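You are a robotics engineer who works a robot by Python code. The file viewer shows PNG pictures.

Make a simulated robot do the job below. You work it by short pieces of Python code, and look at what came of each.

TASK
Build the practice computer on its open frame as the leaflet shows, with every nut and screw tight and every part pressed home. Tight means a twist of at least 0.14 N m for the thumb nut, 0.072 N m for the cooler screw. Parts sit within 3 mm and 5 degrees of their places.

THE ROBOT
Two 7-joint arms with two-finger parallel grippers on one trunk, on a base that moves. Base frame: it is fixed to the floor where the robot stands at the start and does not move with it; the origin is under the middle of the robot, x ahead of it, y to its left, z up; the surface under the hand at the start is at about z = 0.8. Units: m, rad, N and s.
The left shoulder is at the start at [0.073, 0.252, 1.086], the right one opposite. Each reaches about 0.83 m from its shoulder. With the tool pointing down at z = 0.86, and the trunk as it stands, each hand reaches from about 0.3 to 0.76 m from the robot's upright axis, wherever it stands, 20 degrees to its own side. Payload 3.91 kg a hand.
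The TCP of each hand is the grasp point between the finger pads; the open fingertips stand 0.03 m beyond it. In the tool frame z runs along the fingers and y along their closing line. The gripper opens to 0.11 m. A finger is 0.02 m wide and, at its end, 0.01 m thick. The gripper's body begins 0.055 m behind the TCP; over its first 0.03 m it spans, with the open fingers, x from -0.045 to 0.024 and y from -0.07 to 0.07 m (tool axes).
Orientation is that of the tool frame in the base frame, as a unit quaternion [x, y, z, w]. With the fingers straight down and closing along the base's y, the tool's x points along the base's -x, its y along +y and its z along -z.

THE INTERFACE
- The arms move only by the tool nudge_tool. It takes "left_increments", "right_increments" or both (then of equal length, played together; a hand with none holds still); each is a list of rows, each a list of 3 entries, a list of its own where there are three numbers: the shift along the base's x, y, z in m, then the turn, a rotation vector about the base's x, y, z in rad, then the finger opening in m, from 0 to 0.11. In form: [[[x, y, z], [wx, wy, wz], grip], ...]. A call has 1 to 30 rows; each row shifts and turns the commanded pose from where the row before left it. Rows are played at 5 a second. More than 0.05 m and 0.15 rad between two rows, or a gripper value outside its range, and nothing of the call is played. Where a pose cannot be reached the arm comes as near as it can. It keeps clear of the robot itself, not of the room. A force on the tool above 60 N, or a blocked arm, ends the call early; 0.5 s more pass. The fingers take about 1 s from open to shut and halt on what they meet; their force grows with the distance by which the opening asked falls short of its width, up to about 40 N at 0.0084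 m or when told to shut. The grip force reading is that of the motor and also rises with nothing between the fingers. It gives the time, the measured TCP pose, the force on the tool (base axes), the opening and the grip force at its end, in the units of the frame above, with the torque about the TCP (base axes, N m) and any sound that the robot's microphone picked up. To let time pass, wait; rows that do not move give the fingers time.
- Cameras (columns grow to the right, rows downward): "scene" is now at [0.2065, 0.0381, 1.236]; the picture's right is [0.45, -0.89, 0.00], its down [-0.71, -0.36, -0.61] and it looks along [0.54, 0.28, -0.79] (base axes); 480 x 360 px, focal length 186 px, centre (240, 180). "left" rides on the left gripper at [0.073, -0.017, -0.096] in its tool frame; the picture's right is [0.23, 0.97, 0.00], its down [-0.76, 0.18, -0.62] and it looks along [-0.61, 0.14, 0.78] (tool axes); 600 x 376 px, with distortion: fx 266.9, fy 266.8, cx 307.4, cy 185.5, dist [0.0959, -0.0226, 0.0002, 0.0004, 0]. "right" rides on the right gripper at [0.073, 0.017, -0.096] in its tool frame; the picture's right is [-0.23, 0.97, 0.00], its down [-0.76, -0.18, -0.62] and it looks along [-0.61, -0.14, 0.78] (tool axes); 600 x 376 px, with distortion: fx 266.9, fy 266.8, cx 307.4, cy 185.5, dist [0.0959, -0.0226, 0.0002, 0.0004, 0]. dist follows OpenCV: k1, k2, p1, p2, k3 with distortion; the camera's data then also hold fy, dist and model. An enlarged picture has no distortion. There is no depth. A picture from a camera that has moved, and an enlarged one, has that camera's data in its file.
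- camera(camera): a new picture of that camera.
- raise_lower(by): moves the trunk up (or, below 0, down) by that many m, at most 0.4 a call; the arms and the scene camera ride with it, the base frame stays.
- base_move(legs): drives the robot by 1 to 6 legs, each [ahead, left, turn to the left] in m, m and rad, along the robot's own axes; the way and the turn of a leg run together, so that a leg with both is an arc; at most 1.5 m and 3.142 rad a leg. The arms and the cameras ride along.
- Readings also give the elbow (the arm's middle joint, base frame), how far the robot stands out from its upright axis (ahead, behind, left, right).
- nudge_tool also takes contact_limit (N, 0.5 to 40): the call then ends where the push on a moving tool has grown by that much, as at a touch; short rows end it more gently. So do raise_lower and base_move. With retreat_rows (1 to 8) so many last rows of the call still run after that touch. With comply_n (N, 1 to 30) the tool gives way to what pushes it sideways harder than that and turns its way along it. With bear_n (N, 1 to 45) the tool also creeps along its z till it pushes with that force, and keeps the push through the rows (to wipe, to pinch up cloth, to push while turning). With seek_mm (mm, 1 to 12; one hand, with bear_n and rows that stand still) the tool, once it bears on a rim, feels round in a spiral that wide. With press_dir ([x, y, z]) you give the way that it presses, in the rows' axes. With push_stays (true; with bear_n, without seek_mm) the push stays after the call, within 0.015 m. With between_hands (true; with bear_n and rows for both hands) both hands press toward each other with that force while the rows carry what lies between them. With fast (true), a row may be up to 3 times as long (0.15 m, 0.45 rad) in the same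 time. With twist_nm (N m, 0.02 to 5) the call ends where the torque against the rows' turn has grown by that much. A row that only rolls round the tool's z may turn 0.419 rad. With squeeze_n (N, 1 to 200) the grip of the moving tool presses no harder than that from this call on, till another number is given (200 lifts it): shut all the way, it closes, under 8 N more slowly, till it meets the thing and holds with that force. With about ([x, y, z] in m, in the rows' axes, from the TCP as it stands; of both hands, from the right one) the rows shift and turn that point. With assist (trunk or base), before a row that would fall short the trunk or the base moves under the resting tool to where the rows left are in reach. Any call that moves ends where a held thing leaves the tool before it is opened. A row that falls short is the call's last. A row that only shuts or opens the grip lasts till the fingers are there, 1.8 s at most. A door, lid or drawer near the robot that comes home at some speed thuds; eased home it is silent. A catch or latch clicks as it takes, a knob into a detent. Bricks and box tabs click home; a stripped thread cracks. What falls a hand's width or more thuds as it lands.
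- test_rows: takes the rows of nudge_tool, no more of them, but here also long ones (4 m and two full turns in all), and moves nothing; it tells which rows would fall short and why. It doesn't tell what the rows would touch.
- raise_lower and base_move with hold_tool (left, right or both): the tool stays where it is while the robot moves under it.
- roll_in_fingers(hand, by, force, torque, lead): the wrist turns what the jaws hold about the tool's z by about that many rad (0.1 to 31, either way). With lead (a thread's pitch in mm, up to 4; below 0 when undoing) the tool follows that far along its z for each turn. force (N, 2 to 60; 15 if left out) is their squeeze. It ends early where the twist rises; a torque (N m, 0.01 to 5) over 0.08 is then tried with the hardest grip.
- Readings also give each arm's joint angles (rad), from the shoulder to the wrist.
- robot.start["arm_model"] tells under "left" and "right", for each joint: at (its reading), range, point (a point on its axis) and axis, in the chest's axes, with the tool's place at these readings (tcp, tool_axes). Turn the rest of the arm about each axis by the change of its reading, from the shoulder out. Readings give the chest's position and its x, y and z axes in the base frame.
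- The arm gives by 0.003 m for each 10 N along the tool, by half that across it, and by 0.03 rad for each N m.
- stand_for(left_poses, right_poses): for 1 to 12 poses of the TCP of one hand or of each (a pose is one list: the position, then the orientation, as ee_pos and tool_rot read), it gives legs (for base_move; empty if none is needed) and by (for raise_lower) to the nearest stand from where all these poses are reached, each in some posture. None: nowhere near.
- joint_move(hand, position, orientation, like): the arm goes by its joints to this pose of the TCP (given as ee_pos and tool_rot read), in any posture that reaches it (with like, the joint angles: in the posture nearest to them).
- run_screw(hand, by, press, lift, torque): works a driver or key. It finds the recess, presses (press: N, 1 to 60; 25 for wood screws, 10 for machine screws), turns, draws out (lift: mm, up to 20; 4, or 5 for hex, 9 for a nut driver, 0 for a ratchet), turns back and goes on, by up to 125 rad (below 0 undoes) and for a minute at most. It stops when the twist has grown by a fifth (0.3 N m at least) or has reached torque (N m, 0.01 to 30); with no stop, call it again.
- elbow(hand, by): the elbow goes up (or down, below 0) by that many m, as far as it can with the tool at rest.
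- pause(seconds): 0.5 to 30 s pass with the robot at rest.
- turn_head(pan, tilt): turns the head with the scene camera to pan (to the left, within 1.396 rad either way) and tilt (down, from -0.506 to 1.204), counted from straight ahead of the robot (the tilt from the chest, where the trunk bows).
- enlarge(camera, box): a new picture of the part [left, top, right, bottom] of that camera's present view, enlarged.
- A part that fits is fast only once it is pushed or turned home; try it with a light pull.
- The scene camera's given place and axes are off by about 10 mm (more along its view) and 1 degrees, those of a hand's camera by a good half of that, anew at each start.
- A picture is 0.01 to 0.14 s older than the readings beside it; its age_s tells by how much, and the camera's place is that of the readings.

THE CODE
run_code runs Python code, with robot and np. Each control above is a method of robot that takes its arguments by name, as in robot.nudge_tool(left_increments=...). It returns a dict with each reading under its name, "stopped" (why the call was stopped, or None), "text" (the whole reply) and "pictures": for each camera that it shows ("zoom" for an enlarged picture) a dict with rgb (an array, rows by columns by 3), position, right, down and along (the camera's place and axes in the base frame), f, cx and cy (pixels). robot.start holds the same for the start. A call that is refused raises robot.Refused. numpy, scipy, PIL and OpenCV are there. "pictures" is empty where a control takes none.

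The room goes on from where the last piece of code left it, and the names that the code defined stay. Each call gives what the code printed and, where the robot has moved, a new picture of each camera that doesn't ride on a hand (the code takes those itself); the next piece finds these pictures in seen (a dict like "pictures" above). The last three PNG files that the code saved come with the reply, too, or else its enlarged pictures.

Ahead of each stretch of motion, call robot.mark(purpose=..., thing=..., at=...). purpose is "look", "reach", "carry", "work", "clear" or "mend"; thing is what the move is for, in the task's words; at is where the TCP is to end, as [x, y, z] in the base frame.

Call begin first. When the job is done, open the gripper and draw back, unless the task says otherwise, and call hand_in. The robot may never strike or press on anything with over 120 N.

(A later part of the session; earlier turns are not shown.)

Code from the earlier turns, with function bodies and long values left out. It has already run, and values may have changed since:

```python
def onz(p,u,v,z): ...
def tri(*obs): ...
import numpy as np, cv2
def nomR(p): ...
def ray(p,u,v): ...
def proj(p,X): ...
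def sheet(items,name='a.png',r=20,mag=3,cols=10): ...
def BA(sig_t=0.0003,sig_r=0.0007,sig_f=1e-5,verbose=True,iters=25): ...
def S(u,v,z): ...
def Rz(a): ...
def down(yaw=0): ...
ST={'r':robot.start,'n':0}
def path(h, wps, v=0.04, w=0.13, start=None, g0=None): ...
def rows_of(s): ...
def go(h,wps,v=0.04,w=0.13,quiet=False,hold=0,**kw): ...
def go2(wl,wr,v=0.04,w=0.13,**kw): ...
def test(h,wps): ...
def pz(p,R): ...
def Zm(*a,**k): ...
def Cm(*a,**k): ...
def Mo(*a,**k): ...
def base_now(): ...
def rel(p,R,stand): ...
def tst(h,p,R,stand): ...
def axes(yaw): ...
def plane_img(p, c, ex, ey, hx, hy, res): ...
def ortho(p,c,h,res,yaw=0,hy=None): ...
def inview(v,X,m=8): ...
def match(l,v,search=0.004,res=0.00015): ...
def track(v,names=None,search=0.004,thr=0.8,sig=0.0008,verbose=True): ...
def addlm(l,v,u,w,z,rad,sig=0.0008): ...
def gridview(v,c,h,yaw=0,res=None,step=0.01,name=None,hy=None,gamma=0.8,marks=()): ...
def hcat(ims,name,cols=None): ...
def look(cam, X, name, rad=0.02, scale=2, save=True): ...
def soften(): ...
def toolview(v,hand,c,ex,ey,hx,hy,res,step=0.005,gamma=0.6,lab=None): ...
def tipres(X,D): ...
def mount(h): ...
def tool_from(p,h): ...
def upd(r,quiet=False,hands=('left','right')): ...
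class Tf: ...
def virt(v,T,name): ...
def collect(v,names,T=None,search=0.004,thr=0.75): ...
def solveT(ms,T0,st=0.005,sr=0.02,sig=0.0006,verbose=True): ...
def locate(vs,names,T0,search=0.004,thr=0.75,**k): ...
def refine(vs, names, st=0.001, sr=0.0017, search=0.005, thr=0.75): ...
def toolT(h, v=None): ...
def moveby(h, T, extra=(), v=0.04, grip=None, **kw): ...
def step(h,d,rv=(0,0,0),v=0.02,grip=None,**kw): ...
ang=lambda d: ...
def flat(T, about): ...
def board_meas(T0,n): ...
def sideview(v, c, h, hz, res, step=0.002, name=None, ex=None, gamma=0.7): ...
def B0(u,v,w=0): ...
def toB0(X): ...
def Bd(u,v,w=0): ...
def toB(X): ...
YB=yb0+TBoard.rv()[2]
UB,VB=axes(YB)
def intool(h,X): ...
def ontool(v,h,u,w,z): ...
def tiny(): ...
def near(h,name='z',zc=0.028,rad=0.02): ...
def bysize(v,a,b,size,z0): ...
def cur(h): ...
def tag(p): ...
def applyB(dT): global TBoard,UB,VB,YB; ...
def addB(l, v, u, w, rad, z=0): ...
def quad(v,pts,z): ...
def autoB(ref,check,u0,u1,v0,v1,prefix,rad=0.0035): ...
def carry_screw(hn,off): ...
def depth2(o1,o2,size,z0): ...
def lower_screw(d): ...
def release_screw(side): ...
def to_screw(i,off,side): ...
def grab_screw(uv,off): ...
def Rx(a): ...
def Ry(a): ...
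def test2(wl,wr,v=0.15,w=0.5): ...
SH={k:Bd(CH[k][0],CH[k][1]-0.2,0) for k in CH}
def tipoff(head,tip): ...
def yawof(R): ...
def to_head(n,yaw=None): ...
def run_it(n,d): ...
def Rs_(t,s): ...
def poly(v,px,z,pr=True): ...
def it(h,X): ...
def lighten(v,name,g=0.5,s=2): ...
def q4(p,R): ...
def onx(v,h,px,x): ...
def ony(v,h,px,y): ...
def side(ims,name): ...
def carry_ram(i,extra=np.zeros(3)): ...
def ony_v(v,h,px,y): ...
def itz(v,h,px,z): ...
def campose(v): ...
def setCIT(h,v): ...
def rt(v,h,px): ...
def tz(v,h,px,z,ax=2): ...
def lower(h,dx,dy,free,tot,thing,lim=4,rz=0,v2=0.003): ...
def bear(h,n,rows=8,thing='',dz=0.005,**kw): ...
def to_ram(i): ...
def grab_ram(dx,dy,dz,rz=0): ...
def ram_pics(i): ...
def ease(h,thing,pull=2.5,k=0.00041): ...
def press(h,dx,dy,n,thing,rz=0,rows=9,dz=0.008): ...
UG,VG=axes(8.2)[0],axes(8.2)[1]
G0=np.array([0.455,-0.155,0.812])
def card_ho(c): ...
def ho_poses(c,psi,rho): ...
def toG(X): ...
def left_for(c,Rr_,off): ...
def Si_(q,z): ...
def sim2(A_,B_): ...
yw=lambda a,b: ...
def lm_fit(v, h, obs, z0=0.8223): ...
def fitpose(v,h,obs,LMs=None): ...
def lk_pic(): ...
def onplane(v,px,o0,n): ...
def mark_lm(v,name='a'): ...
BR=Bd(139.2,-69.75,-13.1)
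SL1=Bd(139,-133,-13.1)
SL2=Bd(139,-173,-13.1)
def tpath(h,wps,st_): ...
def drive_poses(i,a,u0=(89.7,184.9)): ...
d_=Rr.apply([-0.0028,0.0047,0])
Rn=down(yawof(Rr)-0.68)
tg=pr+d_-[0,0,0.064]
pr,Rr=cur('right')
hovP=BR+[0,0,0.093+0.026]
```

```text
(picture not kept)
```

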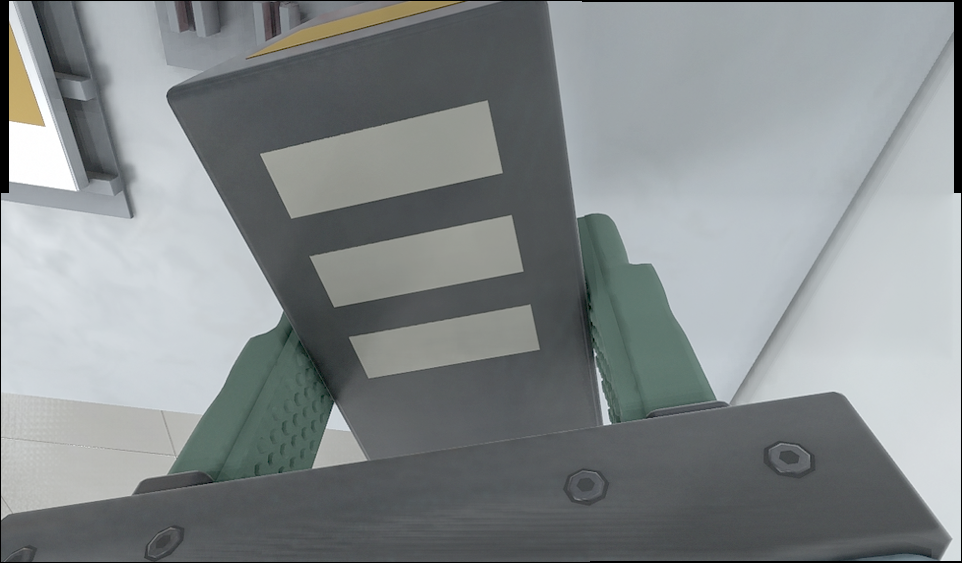

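```python
r=upd(robot.base_move(legs=[[-0.098,0.046,0.0]])); print(base_now())
pr,Rr=cur('right'); hovP=BR.copy(); hovP[2]=0.930
wr=[((pr+hovP)/2*[1,1,0]+[0,0,0.975],down(-18),None),(np.r_[(hovP+0.008*UB-0.012*VB)[:2],0.965],down(YB-1),None),(hovP,down(YB),None,0.01)]
t=test('right',wr+[(hovP-[0,0,0.03],None,None)]); print(t)
if t.startswith('every') and not r['stopped']:
    go('right',wr,v=0.03,w=0.09)
    Mo('right','Rp',2,region=(50,0,550,290),show=False); tiny(); lighten('Rp','a',0.5,s=1)
    look('scene',BR+[0,0,0.02]-0.04*UB,'zs',0.05,save=False); lighten('zs','b',0.5)
```

```text
t=1000.8 stopped=None
 left p=[0.4227 0.4666 1.0302] rv=[ -0.11   0.58 -50.17] w=0.0396 ff=0.1 F=[0.2 0.5 0.1] M=[-0.02  0.01  0.02]
 right p=[ 0.7568 -0.1343  0.9697] rv=[ -0.18   0.06 -60.16] w=0.0633 ff=39.9 F=[-0.7 -1.  -8.9] M=[ 0.    0.01 -0.05]
[0.0964 0.1222 0.215 ]
every row is in reach
t=1004.9 stopped=None
 right p=[0.5341 0.1408 0.9292] rv=[ 0.28  0.01 10.4 ] w=0.0633 ff=39.7 F=[ 0.4 -0.3 -8.8] M=[-0.03 -0.01 -0.01]
 err [-1.8 -0.1 -0.8] [ 0.27  0.04 -0.17]
at 1005 s; pictures: scene, tiny.png, a.png, b.png
```

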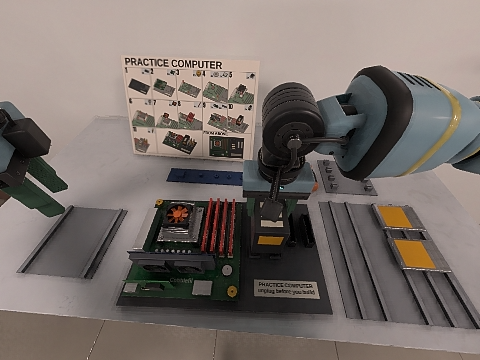

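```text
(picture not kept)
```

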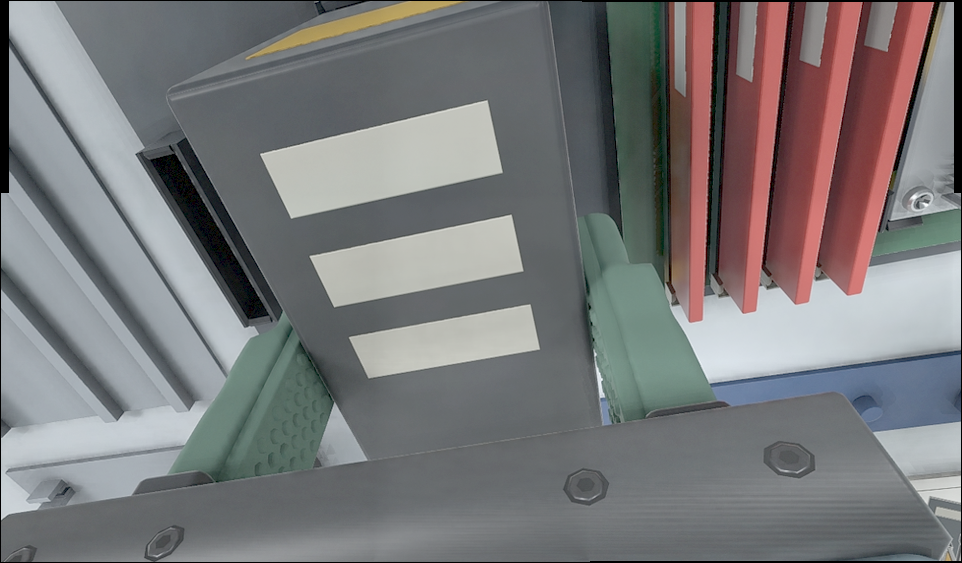

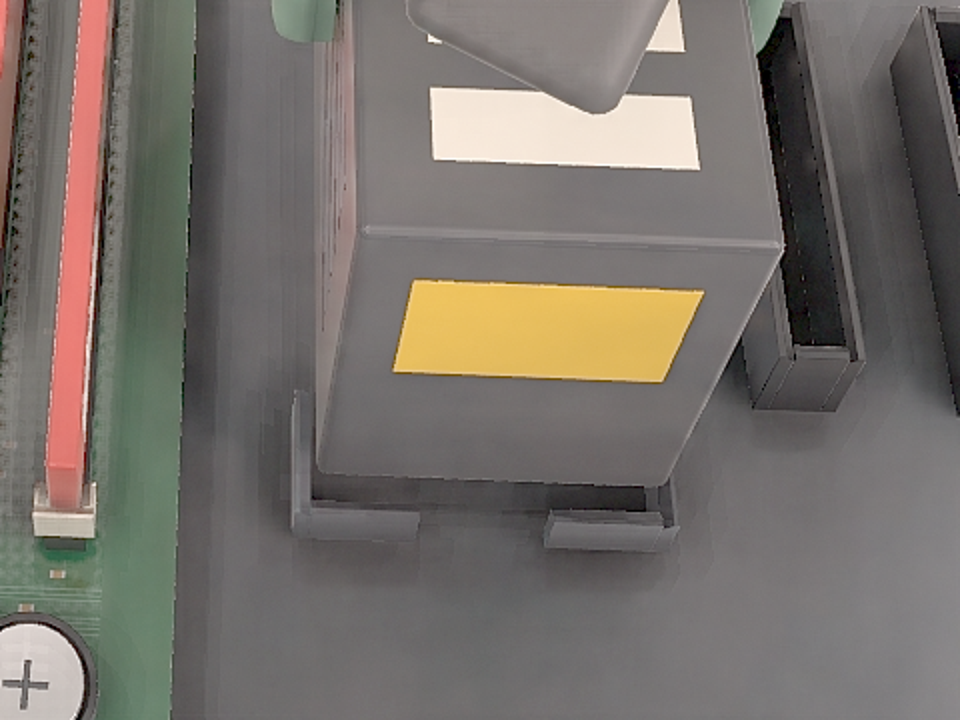

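```python
zbot=0.9292-0.0942
print('psu bottom',[toB(onz('zs',*q,zbot+0.001)).round(2) for q in [(316,466),(673,479),(340,473),(650,485)]])
print('psu top',[toB(onz('zs',*q,zbot+0.101)).round(2) for q in [(358,232),(785,247)]],'label',[toB(onz('zs',*q,zbot+0.102)).round(2) for q in [(433,160),(700,169)]])
print('bracket base',[toB(onz('zs',*q,0.8095)).round(2) for q in [(294,538),(417,541),(546,548),(660,552)]])
print('sleeve base',[toB(onz('zs',*q,0.8095)).round(2) for q in [(753,408),(838,411)]])
print('label in tool',[tz('Rp','right',q,-7.8) for q in [(260,154),(488,100),(369,378),(540,349)]],'corner',tz('Rp','right',(166,95),-7))
zr=929.2-857.7
print('ram',[tz('Rp','right',q,zr) for q in [(696,321),(701,3),(750,312),(772,3),(802,303),(852,3),(854,293)]])
```

```text
psu bottom [array([ 76.89, -37.46,  13.35]), array([  76.8 , -101.92,   13.35]), array([ 75.79, -41.79,  13.35]), array([ 75.58, -97.65,  13.35])]
psu top [array([ 75.03, -38.1 , 113.35]), array([  74.92, -100.46,  113.35])] label [array([ 86.42, -49.47, 114.35]), array([ 86.39, -89.27, 114.35])]
bracket base [array([ 72.82, -34.73, -13.15]), array([ 73.07, -57.95, -13.15]), array([ 72.63, -82.23, -13.15]), array([  72.64, -103.66,  -13.15])]
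sleeve base [array([ 100.73, -124.96,  -13.15]), array([ 100.72, -141.6 ,  -13.15])]
label in tool [array([ 50.4 , -19.01,  -7.8 ]), array([50.43, 20.  , -7.8 ]), array([ -0.26, -18.92,  -7.8 ]), array([-0.29, 19.98, -7.8 ])] corner [ 61.76 -29.47  -7.  ]
ram [array([-61.67,  76.38,  71.5 ]), array([43.94, 75.9 , 71.5 ]), array([-61.77,  96.49,  71.5 ]), array([39.91, 94.39, 71.5 ]), array([-61.71, 115.35,  71.5 ]), array([ 35.37, 115.23,  71.5 ]), array([-61.18, 133.67,  71.5 ])]
at 1005 s; pictures: none, as the robot has not moved
```

```python
print('sleeve2 near-right top',tz('Rp','right',(136,154),929.2-835.5),'far-right',tz('Rp','right',(246,327),929.2-835.5),'screw fr',tz('Rp','right',(918,200),929.2-840.5),toB(SH['fr']))
print('Sk sleeve2 top',[toB(onz('Sk',q[0]/2,q[1]/2,0.8355)).round(2) for q in [(1004,647),(882,277),(922,644),(808,275)]],'base',[toB(onz('Sk',q[0]/2,q[1]/2,0.8095)).round(2) for q in [(866,691),(763,333)]])
print('scene ram near',toB(onz('zs',63,467,0.8577)), 'TCP',toB(cur('right')[0]))
```

```text
sleeve2 near-right top [  36.99 -111.72   93.7 ] far-right [ -39.96 -111.1    93.7 ] screw fr [-37.26 159.52  88.7 ] [176.4674  91.073   23.0537]
Sk sleeve2 top [array([ 100.08, -180.52,   12.85]), array([ 176.95, -181.  ,   12.85]), array([ 100.14, -165.48,   12.85]), array([ 176.88, -165.72,   12.85])] base [array([ 100.79, -165.3 ,  -13.15]), array([ 177.4 , -165.6 ,  -13.15])]
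scene ram near [67.3875  7.1004 35.0537] TCP [137.3679 -69.5383 106.5214]
at 1005 s; pictures: none, as the robot has not moved
```

```python
lower('right',-1.3,-0.1,9,29,'power supply',lim=7,rz=0.2,v2=0.003)
look('scene',BR+[0,0,0.02]-0.04*UB,'zs',0.05,save=False); lighten('zs','b',0.5)
```

```text
t=1006.8 stopped=stopped in row 7 (right hand): the force on the tool changed by as much as was asked; the commanded pose now lies on the row's line, as far along as the tool got
 right p=[0.5348 0.1419 0.9168] rv=[ 0.15  0.06 10.85] w=0.0633 ff=40.0 F=[-0.7 -0.3 -9. ] M=[-0.02  0.04 -0.07]
 >> stopped in row 7 (right hand): the force on the tool changed by as much as was asked; the commanded pose now lies on the row's line, as far along as the tool got
 err [-0.6  1.  16.7] [-0.12  0.04  0.25]
went down 12.3
at 1007 s; pictures: scene, b.png
```

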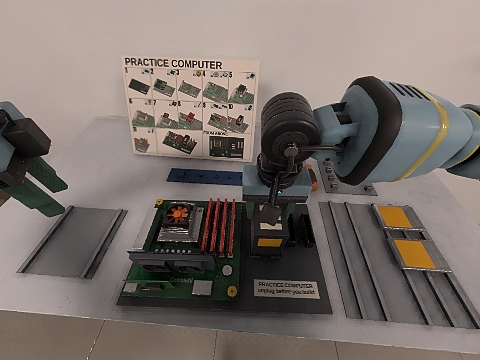

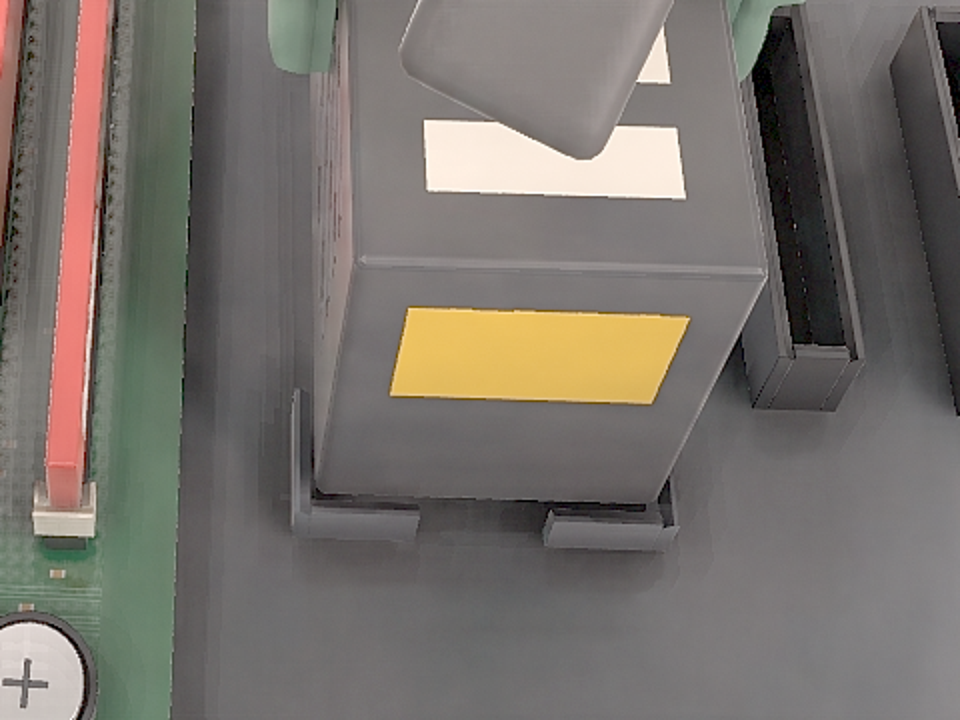

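```python
zbot=0.9168-0.0942
print('psu bottom',[toB(onz('zs',*q,zbot+0.001)).round(2) for q in [(314,487),(659,497),(340,494),(640,503)]])
print('psu top',[toB(onz('zs',*q,zbot+0.101)).round(2) for q in [(354,262),(768,274)]],'label',[toB(onz('zs',*q,zbot+0.102)).round(2) for q in [(426,191),(686,199)]])
print('bracket base',[toB(onz('zs',*q,0.8095)).round(2) for q in [(294,538),(417,541),(546,548),(660,552)]],'tops',[toB(onz('zs',*q,0.821)).round(2) for q in [(298,392),(305,506),(419,509),(550,513),(675,520)]])
Mo('right','Rp',2,region=(50,0,550,290),show=False); tiny(); lighten('Rp','a',0.5,s=1)
```

```text
psu bottom [array([ 77.36, -37.75,   0.95]), array([  77.75, -101.61,    0.95]), array([ 76.25, -42.55,   0.95]), array([ 76.53, -97.97,   0.95])]
psu top [array([ 75.9 , -38.34, 100.95]), array([  76.21, -100.74,  100.95])] label [array([ 87.37, -49.58, 101.95]), array([ 87.48, -89.54, 101.95])]
bracket base [array([ 72.69, -34.7 , -13.15]), array([ 72.94, -57.92, -13.15]), array([ 72.5 , -82.2 , -13.15]), array([  72.51, -103.63,  -13.15])] tops [array([ 96.13, -34.97,  -1.65]), array([ 74.74, -36.2 ,  -1.65]), array([ 74.93, -57.34,  -1.65]), array([ 75.04, -81.6 ,  -1.65]), array([  74.57, -104.66,   -1.65])]
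at 1007 s; pictures: tiny.png, a.png
```

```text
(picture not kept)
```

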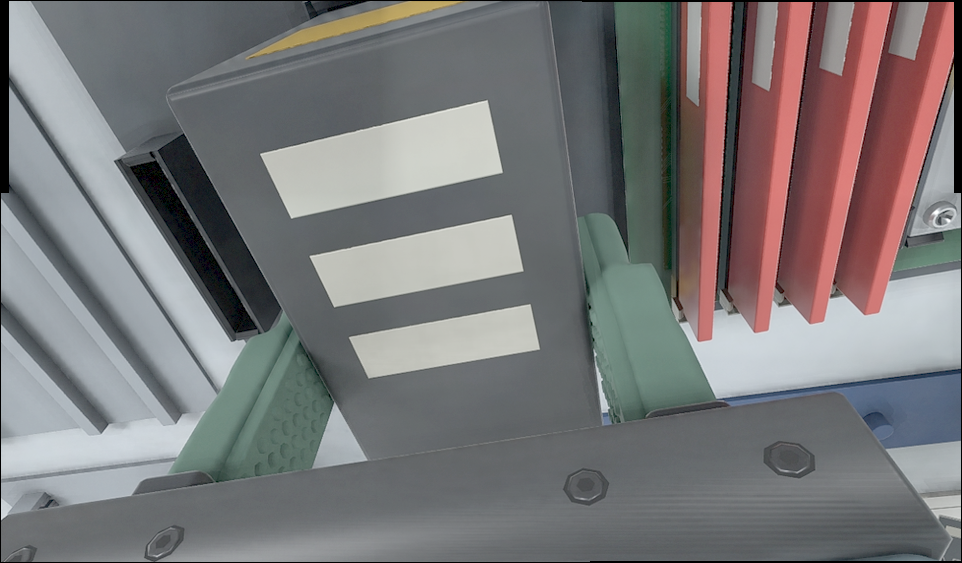

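```python
zt=916.8
for nm,q,z,u in [('slv n',(116,160),835.5,100.3),('slv f',(232,341),835.5,177.1),('screw',(940,215),840.5,176.5),('ram4',(706,340),857.7,200.9),('ram1',(872,313),857.7,200.9)]:
    t_=tz('Rp','right',q,zt-z); print(nm,t_,'u_tcp',round(u+t_[0],2))
print([tz('Rp','right',q,zt-857.7) for q in [(706,340),(716,3),(817,322),(878,3)]])
```

```text
slv n [  38.84 -110.6    81.3 ] u_tcp 139.14
slv f [ -38.19 -111.66   81.3 ] u_tcp 138.91
screw [-37.56 159.55  76.3 ] u_tcp 138.94
ram4 [-61.56  76.42  59.1 ] u_tcp 139.34
ram1 [-61.77 133.68  59.1 ] u_tcp 139.13
[array([-61.56,  76.42,  59.1 ]), array([45.1 , 75.85, 59.1 ]), array([-61.73, 115.2 ,  59.1 ]), array([ 36.58, 114.96,  59.1 ])]
at 1007 s; pictures: none, as the robot has not moved
```

```python
lower('right',-0.7,0.0,2,19,'power supply',lim=14,rz=-0.1,v2=0.002)
look('scene',BR+[0,0,0.02]-0.04*UB,'zs',0.05,save=False); lighten('zs','b',0.5)
```

```text
t=1009.5 stopped=stopped in row 10 (right hand): the force on the tool changed by as much as was asked; the commanded pose now lies on the row's line, as far along as the tool got
 right p=[0.5361 0.1419 0.9055] rv=[-0.14 -0.15 10.51] w=0.0633 ff=39.8 F=[-2.9 -1.2 -6.5] M=[-0.05  0.1  -0.04]
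 >> stopped in row 10 (right hand): the force on the tool changed by as much as was asked; the commanded pose now lies on the row's line, as far along as the tool got
 err [ 0.7 -0.1  7.6] [-0.27 -0.23 -0.23]
went down 11.4
at 1009 s; pictures: scene, b.png
```

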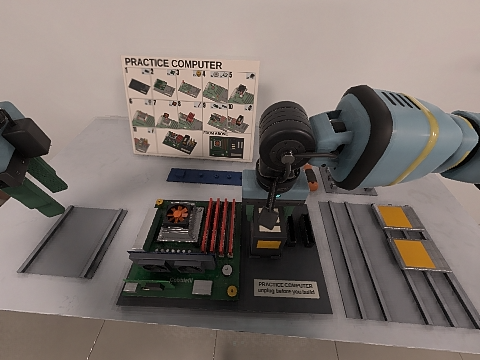

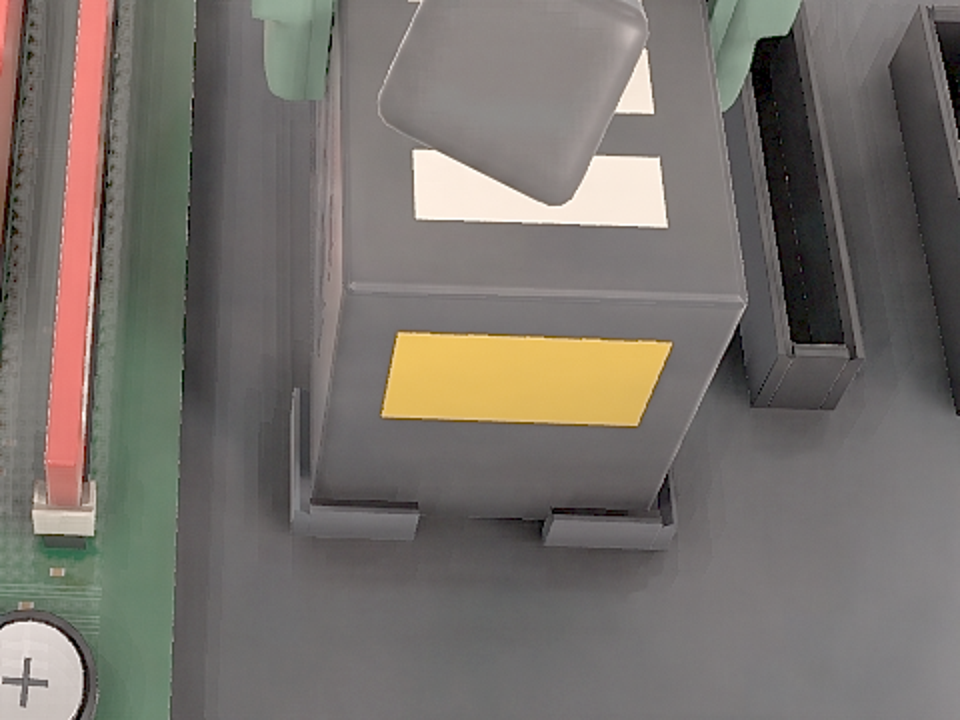

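```python
ok=press('right',0.4,0,25,'power supply',rows=10,dz=0.003)
look('scene',BR+[0,0,0.02]-0.04*UB,'zs',0.05,save=False); lighten('zs','b',0.5)
```

```text
t=1011.7 stopped=None
 right p=[0.5348 0.1421 0.9057] rv=[-0.07 -0.46 10.54] w=0.0633 ff=40.5 F=[-4.8 -1.1 14.4] M=[-0.21  0.14 -0.06]
 >> left_mean force: [-0.19, 0.02, -0.01] | right_mean force: [-4.44, -2.0, 14.72]
moved [-1.3  0.2  0.2]
at 1012 s; pictures: scene, b.png
```

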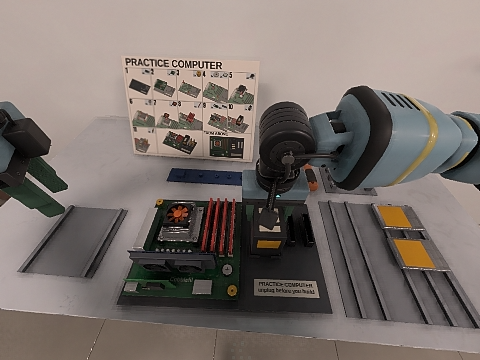

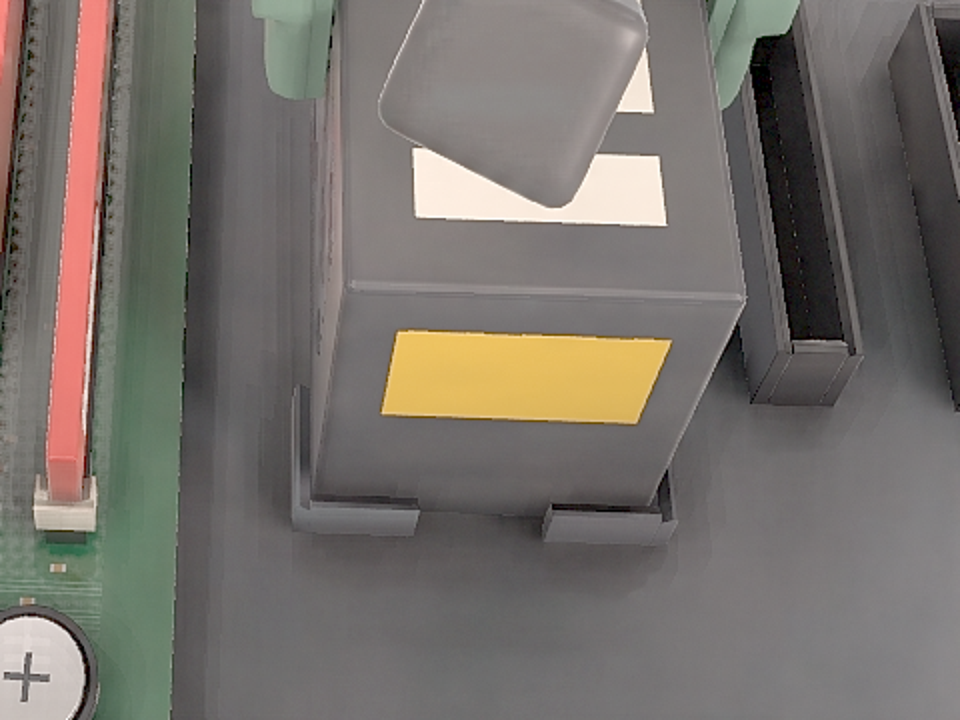

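```python
print('psu bottom edge',[toB(onz('zs',*q,0.8105)).round(2) for q in [(430,513),(535,516)]])
print('bracket base',[toB(onz('zs',*q,0.8095)).round(2) for q in [(295,532),(416,536),(545,542),(658,545)]])
for z in (0.9095,0.9115,0.9135):
    Q=[toB(onz('zs',*q,z)).round(2) for q in [(415,217),(667,226),(346,289),(746,301)]]; print(z,Q,Q[0][1]-Q[1][1])
look('scene',Bd(77,-70,-8),'z3',0.008,save=False); lighten('z3','a',0.5)
Mo('right','Rp',2,region=(50,0,550,290),show=False); tiny(); lighten('z3','a',0.5); lighten('Rp','b',0.5,s=1)
```

```text
psu bottom edge [array([ 76.9 , -60.55, -12.15]), array([ 77.04, -80.49, -12.15])]
bracket base [array([ 72.84, -34.93, -13.15]), array([ 72.89, -57.83, -13.15]), array([ 72.63, -82.19, -13.15]), array([  72.81, -103.52,  -13.15])]
0.9095 [array([ 89.26, -49.4 ,  86.85]), array([ 89.16, -89.68,  86.85]), array([ 76.79, -38.13,  86.85]), array([  77.04, -100.65,   86.85])] 40.28000000000001
0.9115 [array([ 88.29, -49.18,  88.85]), array([ 88.2 , -89.22,  88.85]), array([ 75.9 , -37.98,  88.85]), array([  76.15, -100.13,   88.85])] 40.04
0.9135 [array([ 87.33, -48.97,  90.85]), array([ 87.23, -88.77,  90.85]), array([ 75.01, -37.83,  90.85]), array([ 75.26, -99.61,  90.85])] 39.8
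at 1012 s; pictures: tiny.png, a.png, b.png
```

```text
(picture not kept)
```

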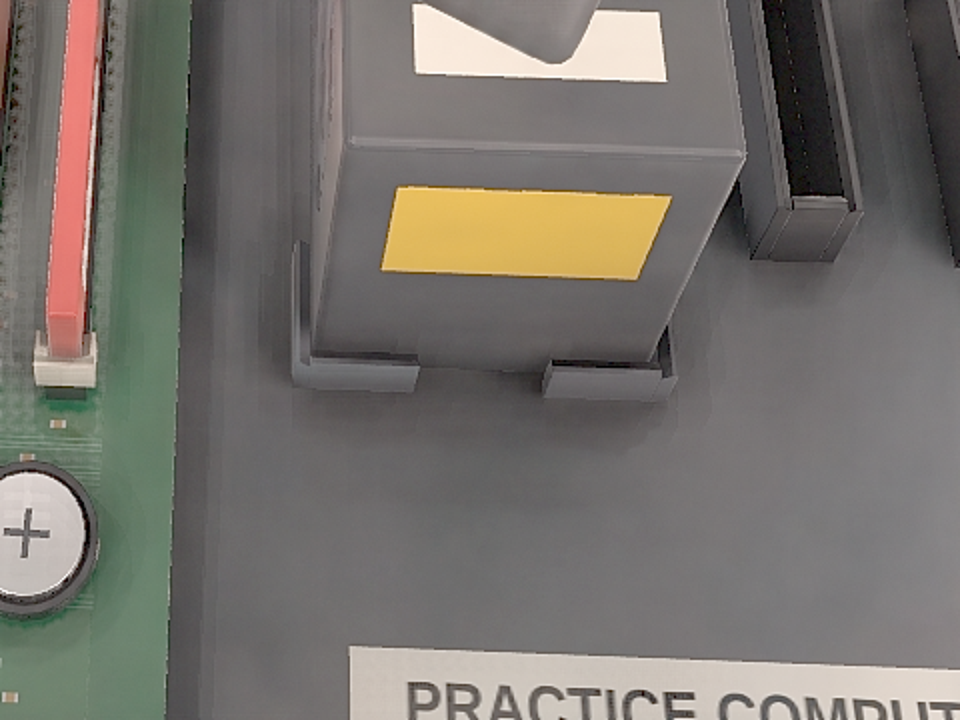

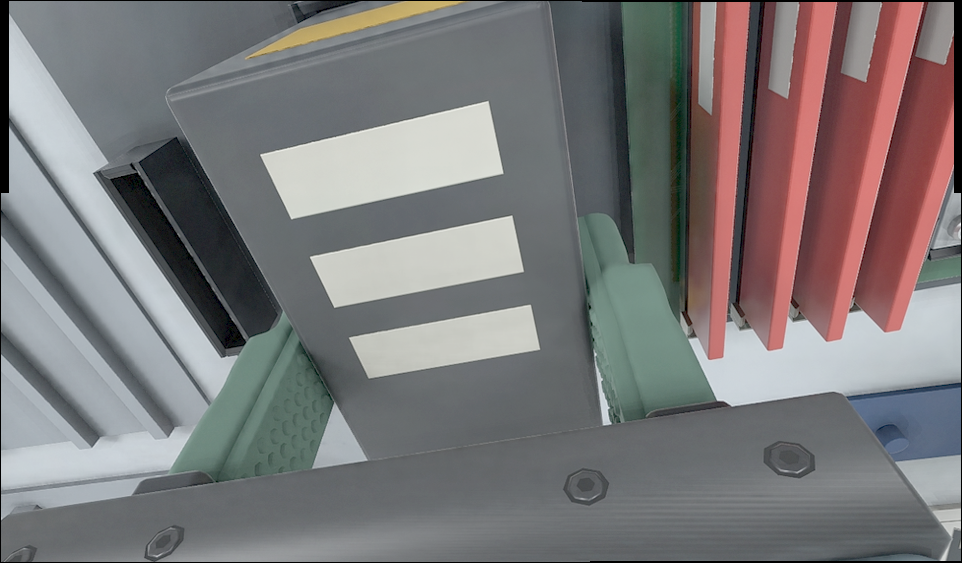

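```python
ok=press('right',0.5,-0.2,40,'power supply',rows=9,dz=0.001); print(ok)
```

```text
t=1013.7 stopped=None
 right p=[0.5348 0.1421 0.9057] rv=[ 0.02 -0.46 10.55] w=0.0633 ff=40.3 F=[-4.7 -3.8 31.6] M=[-0.32  0.29 -0.04]
 >> left_mean force: [-0.23, -0.04, 0.0] | right_mean force: [-4.19, -3.96, 30.35]
moved [-0.  0. -0.]
False
at 1014 s; pictures: scene
```

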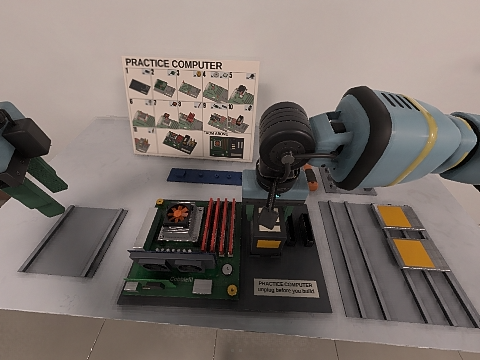

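```python
p0,R0_=cur('right'); robot.mark(purpose='work',thing='power supply',at=p0.tolist())
step('right',[-0.0005,-0.0002,0.0165],v=0.004,hold=2); print(((cur('right')[0]-p0)*1000).round(1))
```

```text
t=1015.2 stopped=None
 right p=[0.5348 0.1421 0.9057] rv=[ 0.02 -0.46 10.55] w=0.0633 ff=39.5 F=[-0.4 -0.2 -1.8] M=[ 0.02 -0.02  0.  ]
 >> left_mean force: [0.39, -0.11, -0.27] | right_mean force: [-0.89, -1.48, -2.14]
 err [  0.5   0.2 -16.5] [0. 0. 0.]
[0. 0. 0.]
at 1015 s; pictures: scene
```

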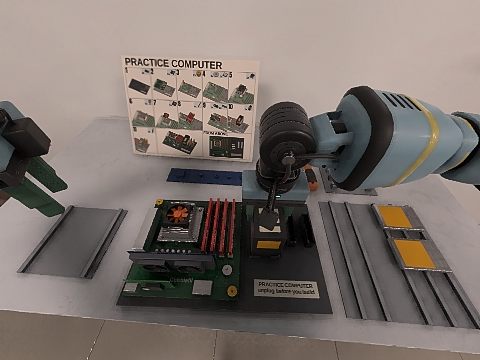

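```python
step('right',[0,0,0.0055],v=0.002,hold=3); print(((cur('right')[0]-p0)*1000).round(1))
```

```text
t=1016.5 stopped=None
 right p=[0.535  0.141  0.9081] rv=[ 0.02 -0.1  10.57] w=0.0633 ff=39.9 F=[-1.5  0.3 -8.5] M=[ 0.04  0.06 -0.01]
 >> left_mean force: [-0.01, 0.35, 0.27] | right_mean force: [-1.01, 0.62, -9.19]
 err [ 0.2 -1.1 -3.1] [-0.03  0.36  0.01]
[ 0.2 -1.1  2.4]
at 1017 s; pictures: scene
```

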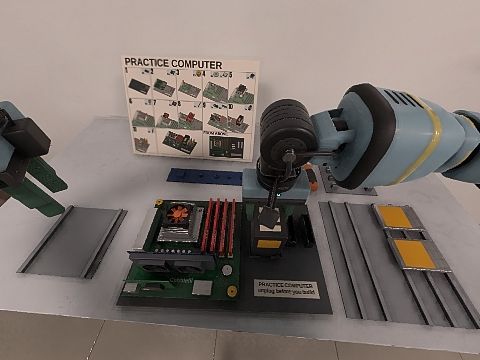

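```python
look('scene',Bd(77,-70,-8),'z3',0.008,save=False); lighten('z3','a',0.5)
ok=press('right',0.3,0,20,'power supply',rows=7,dz=0.0024); print(ok)
look('scene',Bd(77,-70,-8),'z4',0.008,save=False); lighten('z4','b',0.5)
```

```text
t=1018.1 stopped=None
 right p=[0.5358 0.1417 0.9049] rv=[ 0.04 -0.44 10.56] w=0.0633 ff=40.4 F=[-1.2 -1.1 10.1] M=[-0.09  0.11 -0.04]
 >> left_mean force: [0.26, 0.04, 0.31] | right_mean force: [-1.77, -0.89, 9.6]
moved [ 0.8  0.7 -3.2]
False
at 1018 s; pictures: scene, a.png, b.png
```

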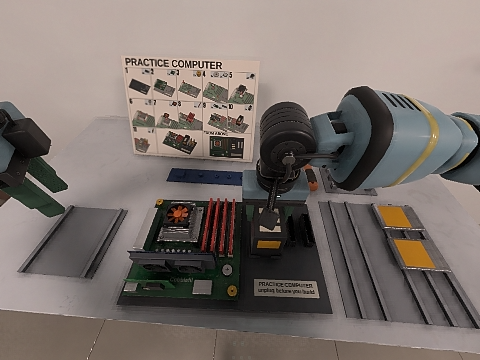

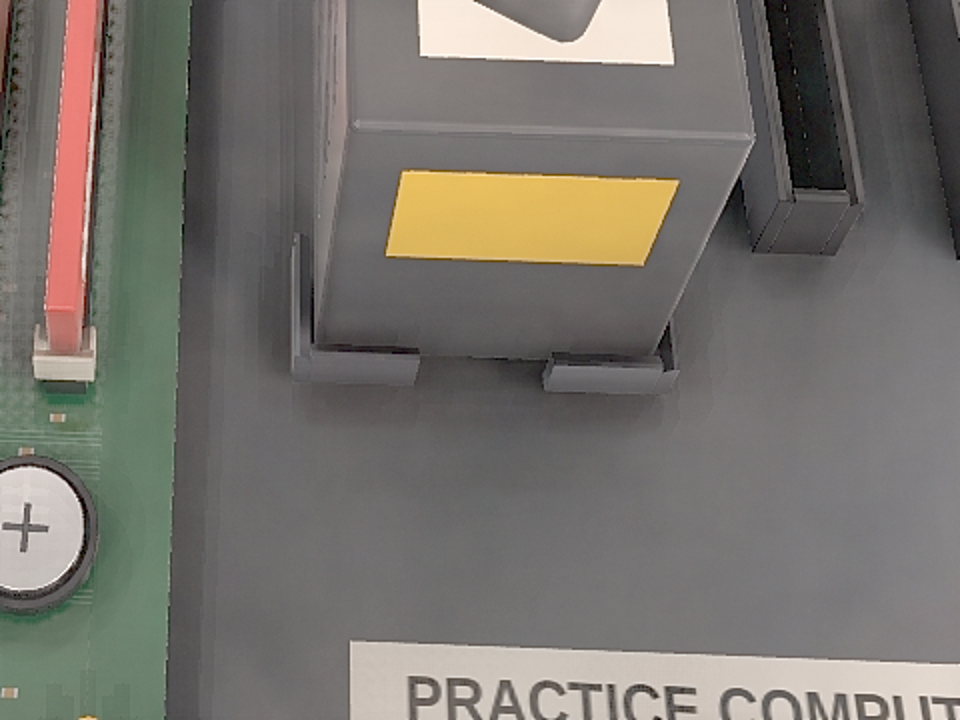

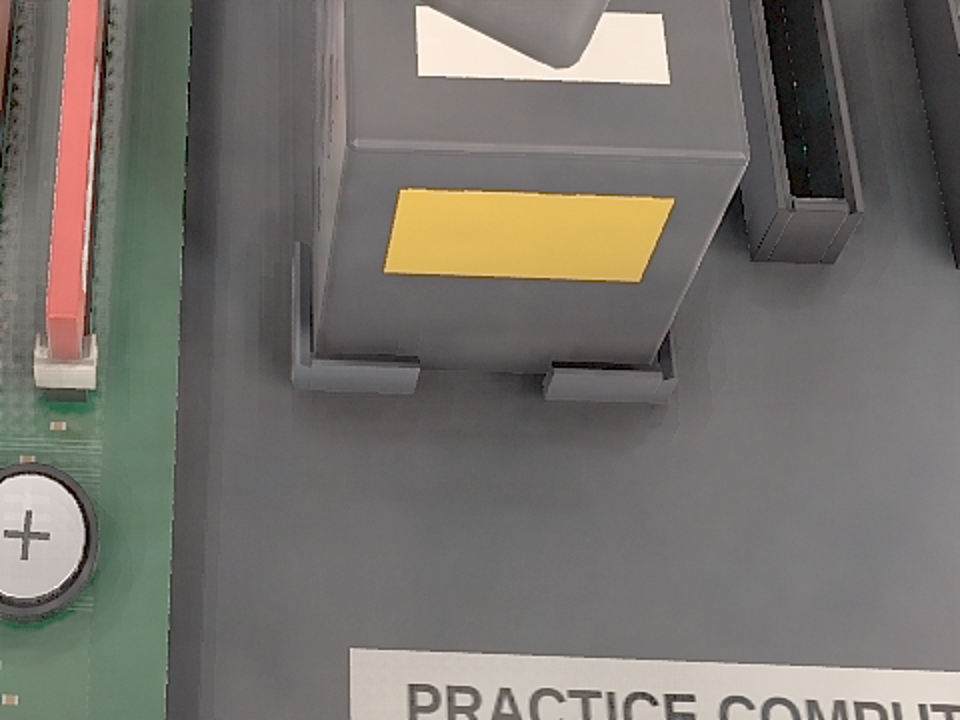

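```python
def drive_poses(i,a=25,u0=(89.7,184.9),dep=0.0265):
    c=G0+UG*u0[i]*1e-3+VG*(-0.045); c[2]=0.8143
    Rp=Rz(8.2)*Rx(-a)*down(-90); Rq=Rz(YB)*Rx(90-a)*down(-90)
    pp=c-Rp.apply([0,0,dep]); s_=(SL1,SL2)[i]+[0,0,0.073]; pq=s_-Rq.apply([0,0,dep])
    return pp,Rp,pq,Rq
pp,Rp,pq,Rq=drive_poses(0)
pr,Rr=cur('right')
robot.mark(purpose='clear',thing='power supply',at=(pr+[0,0,0.06]).tolist())
go('right',[(pr+[0,0,0.005],None,None,0.0025),(pr+[0,0,0.0052],None,0.078,0.0001),(pr+[0,0,0.06],None,0.078,0.02)])
wr=[(pr+[0.01,-0.10,0.07],down(-20),0.082),(pp+[0,0.03,0.08],Rz(-5)*Rz(8.2)*Rx(-18)*down(-80),0.082),(pp+[0,0,0.03],Rp,0.082,0.015)]
t=test('right',wr+[(pp,Rp,None),(pp+[0,0,0.06],Rp,None),(pq+[0,-0.03,0.07],Rq,None),(pq,Rq,None)]); print(t)
if t.startswith('every'):
    robot.mark(purpose='reach',thing='drive',at=pp.tolist())
    go('right',wr); print(ST['r']['right_joint angles'])
    Mo('right','Rq',3,region=(100,0,520,270),show=False); tiny(); lighten('Rq','a',0.7,s=1)
    look('scene',BR+[0,0,0.04],'zs',0.11,save=False); lighten('zs','b',0.5)
```

```text
t=1020.1 stopped=None
 right p=[0.5356 0.1406 0.9574] rv=[-0.03 -0.02 10.64] w=0.0783 ff=0.1 F=[ 0.6  0.4 -0.1] M=[-0.03 -0.02  0.02]
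 err [-0.2 -1.1 -7.5] [-0.11  0.42  0.08]
every row is in reach
t=1024.1 stopped=None
 right p=[ 0.5475 -0.1775  0.8679] rv=[-17.59 -20.85 -80.13] w=0.0824 ff=0.1 F=[-1.2  0.3  0.4] M=[ 0.01  0.01 -0.03]
 err [-1.1 -1.8 -0.4] [-0.03 -0.26  0.33]
[2.089, 1.255, -1.73, 2.295, -1.887, 1.836, -0.463]
at 1024 s; pictures: scene, tiny.png, a.png, b.png
```

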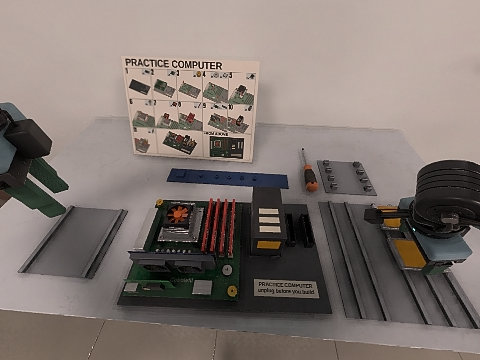

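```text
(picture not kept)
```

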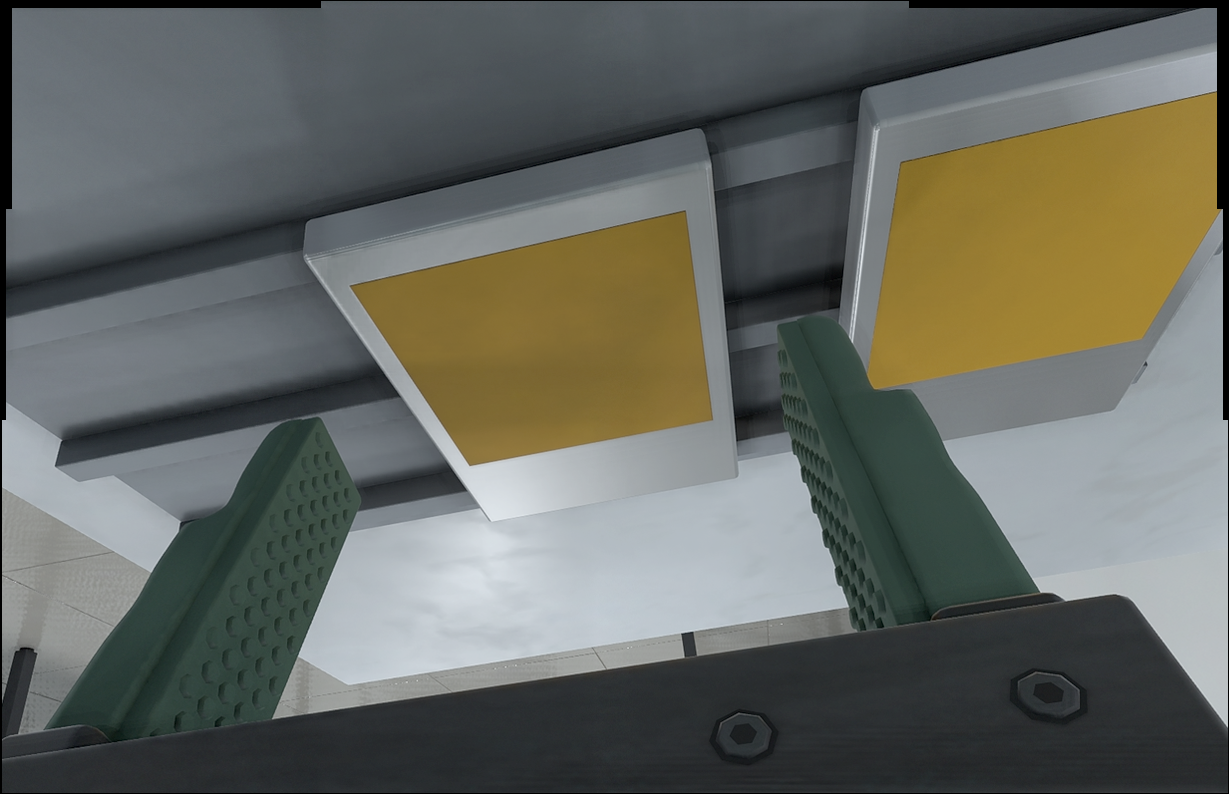

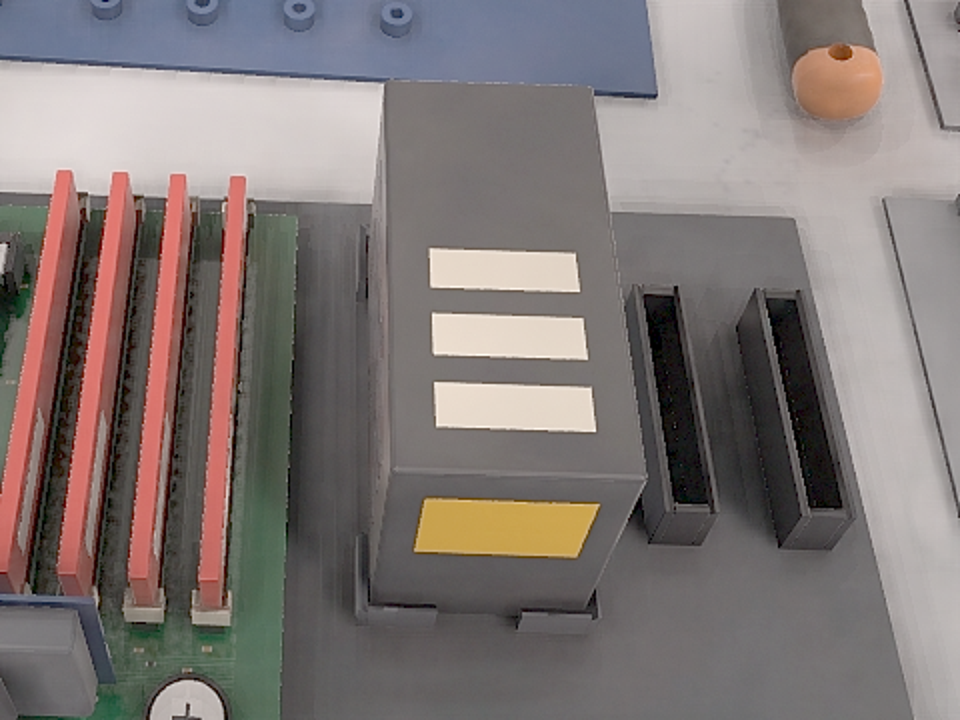

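```python
for z in (0.818,0.820):
    print(z,'label',[toG(onz('Rq',*q,z)) for q in [(350,285),(686,210),(713,420),(469,465)]])
    print('   top',[toG(onz('Rq',*q,z)) for q in [(304,258),(712,158),(738,476),(490,521)]])
    print('   bot',[toG(onz('Rq',*q,z-0.0095)) for q in [(307,221),(703,128)]],'d2 label',[toG(onz('Rq',*q,z)) for q in [(901,162),(1142,339),(872,387)]])
print(toG(pp),toG(cur('right')[0]))
```

```text
0.818 label [array([ 57.76, -27.84, 818.  ]), array([118.32, -27.76, 818.  ]), array([118.44, -90.92, 818.  ]), array([ 57.67, -90.55, 818.  ])]
   top [array([ 53.3 , -20.06, 818.  ]), array([123.38, -18.8 , 818.  ]), array([ 123.2 , -119.36,  818.  ]), array([  53.44, -119.78,  818.  ])]
   bot [array([ 52.87, -20.49, 808.5 ]), array([123.23, -20.45, 808.5 ])] d2 label [array([153.77, -27.71, 818.  ]), array([214.81, -90.78, 818.  ]), array([155.53, -89.67, 818.  ])]
0.82 label [array([ 58.77, -26.04, 820.  ]), array([118.22, -25.96, 820.  ]), array([118.34, -87.97, 820.  ]), array([ 58.68, -87.61, 820.  ])]
   top [array([ 54.4 , -18.41, 820.  ]), array([123.19, -17.17, 820.  ]), array([ 123.01, -115.88,  820.  ]), array([  54.53, -116.29,  820.  ])]
   bot [array([ 53.88, -18.95, 810.5 ]), array([123.06, -18.92, 810.5 ])] d2 label [array([153.02, -25.91, 820.  ]), array([212.95, -87.83, 820.  ]), array([154.75, -86.74, 820.  ])]
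[ 89.7  -33.8  838.32] [ 88.3  -35.47 867.89]
at 1024 s; pictures: none, as the robot has not moved
```

```python
pr,Rr=cur('right'); tg=pr+[0,0,-0.0298]
robot.mark(purpose='reach',thing='drive',at=tg.tolist())
go('right',[(pr+[0,0,-0.012],Rp,0.082,0.006),(tg,None,0.079,0.005)],contact_limit=4)
if not ST['r']['stopped']: step('right',[0,0,0],grip=0.0,squeeze_n=200)
Mo('right','Rq',3,region=(100,0,520,270),show=False); tiny(); lighten('Rq','a',0.7,s=1)
```

```text
t=1025.8 stopped=None
 right p=[ 0.5469 -0.1759  0.8376] rv=[-18.15 -20.4  -80.52] w=0.0800 ff=0.0 F=[0.8 0.5 0.7] M=[-0.04  0.03  0.03]
 err [-0.5  1.6 -0.5] [-0.11  0.29 -0.2 ]
t=1026.8 stopped=None
 right p=[ 0.5469 -0.176   0.8375] rv=[-18.15 -20.43 -80.54] w=0.0691 ff=39.7 F=[0.  0.1 0.1] M=[ 0.   -0.01 -0.04]
 >> left_mean force: [-0.08, -0.01, 0.02] | right_mean force: [-0.12, 0.4, -0.03]
 err [-0.  -0.1 -0. ] [-0.02 -0.03 -0.01]
at 1027 s; pictures: scene, tiny.png, a.png
```

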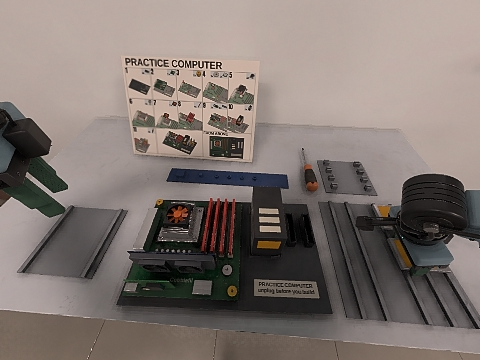

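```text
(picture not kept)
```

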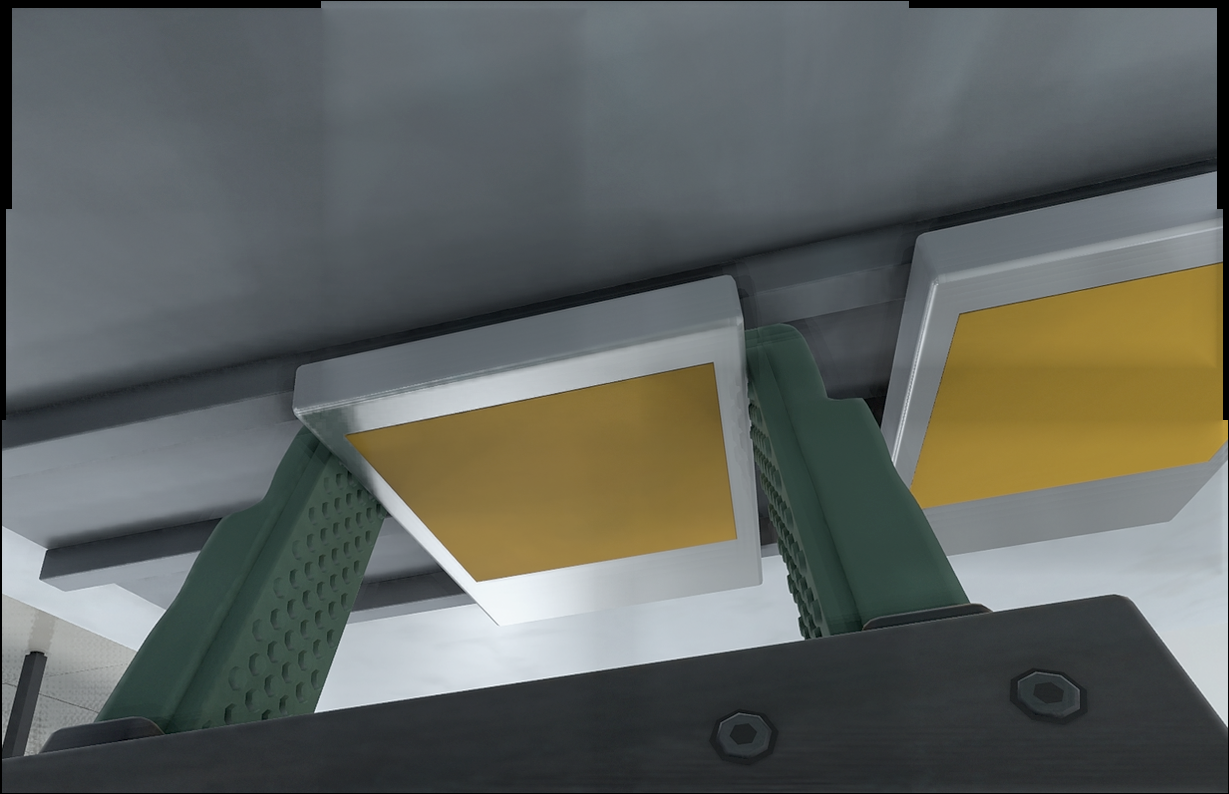

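```python
lab=[(346,435),(714,362),(737,539),(477,581)]; topc=[(293,411),(743,318),(763,583),(498,626)]
for z in (0.817,0.818,0.819):
    print(z,'label',[toG(onz('Rq',*q,z)) for q in lab]); print('   top',[toG(onz('Rq',*q,z)) for q in topc])
```

```text
0.817 label [array([ 55.83, -30.43, 817.  ]), array([117.72, -30.15, 817.  ]), array([117.88, -94.83, 817.  ]), array([ 55.97, -94.46, 817.  ])]
   top [array([ 51.25, -21.88, 817.  ]), array([122.66, -21.4 , 817.  ]), array([ 123.08, -123.36,  817.  ]), array([  51.22, -124.57,  817.  ])]
0.818 label [array([ 56.56, -29.14, 818.  ]), array([117.67, -28.87, 818.  ]), array([117.83, -92.73, 818.  ]), array([ 56.7 , -92.37, 818.  ])]
   top [array([ 52.04, -20.7 , 818.  ]), array([122.55, -20.23, 818.  ]), array([ 122.97, -120.91,  818.  ]), array([  52.01, -122.1 ,  818.  ])]
0.819 label [array([ 57.29, -27.86, 819.  ]), array([117.63, -27.59, 819.  ]), array([117.78, -90.64, 819.  ]), array([ 57.43, -90.28, 819.  ])]
   top [array([ 52.83, -19.53, 819.  ]), array([122.45, -19.06, 819.  ]), array([ 122.86, -118.46,  819.  ]), array([  52.8 , -119.64,  819.  ])]
at 1027 s; pictures: none, as the robot has not moved
```

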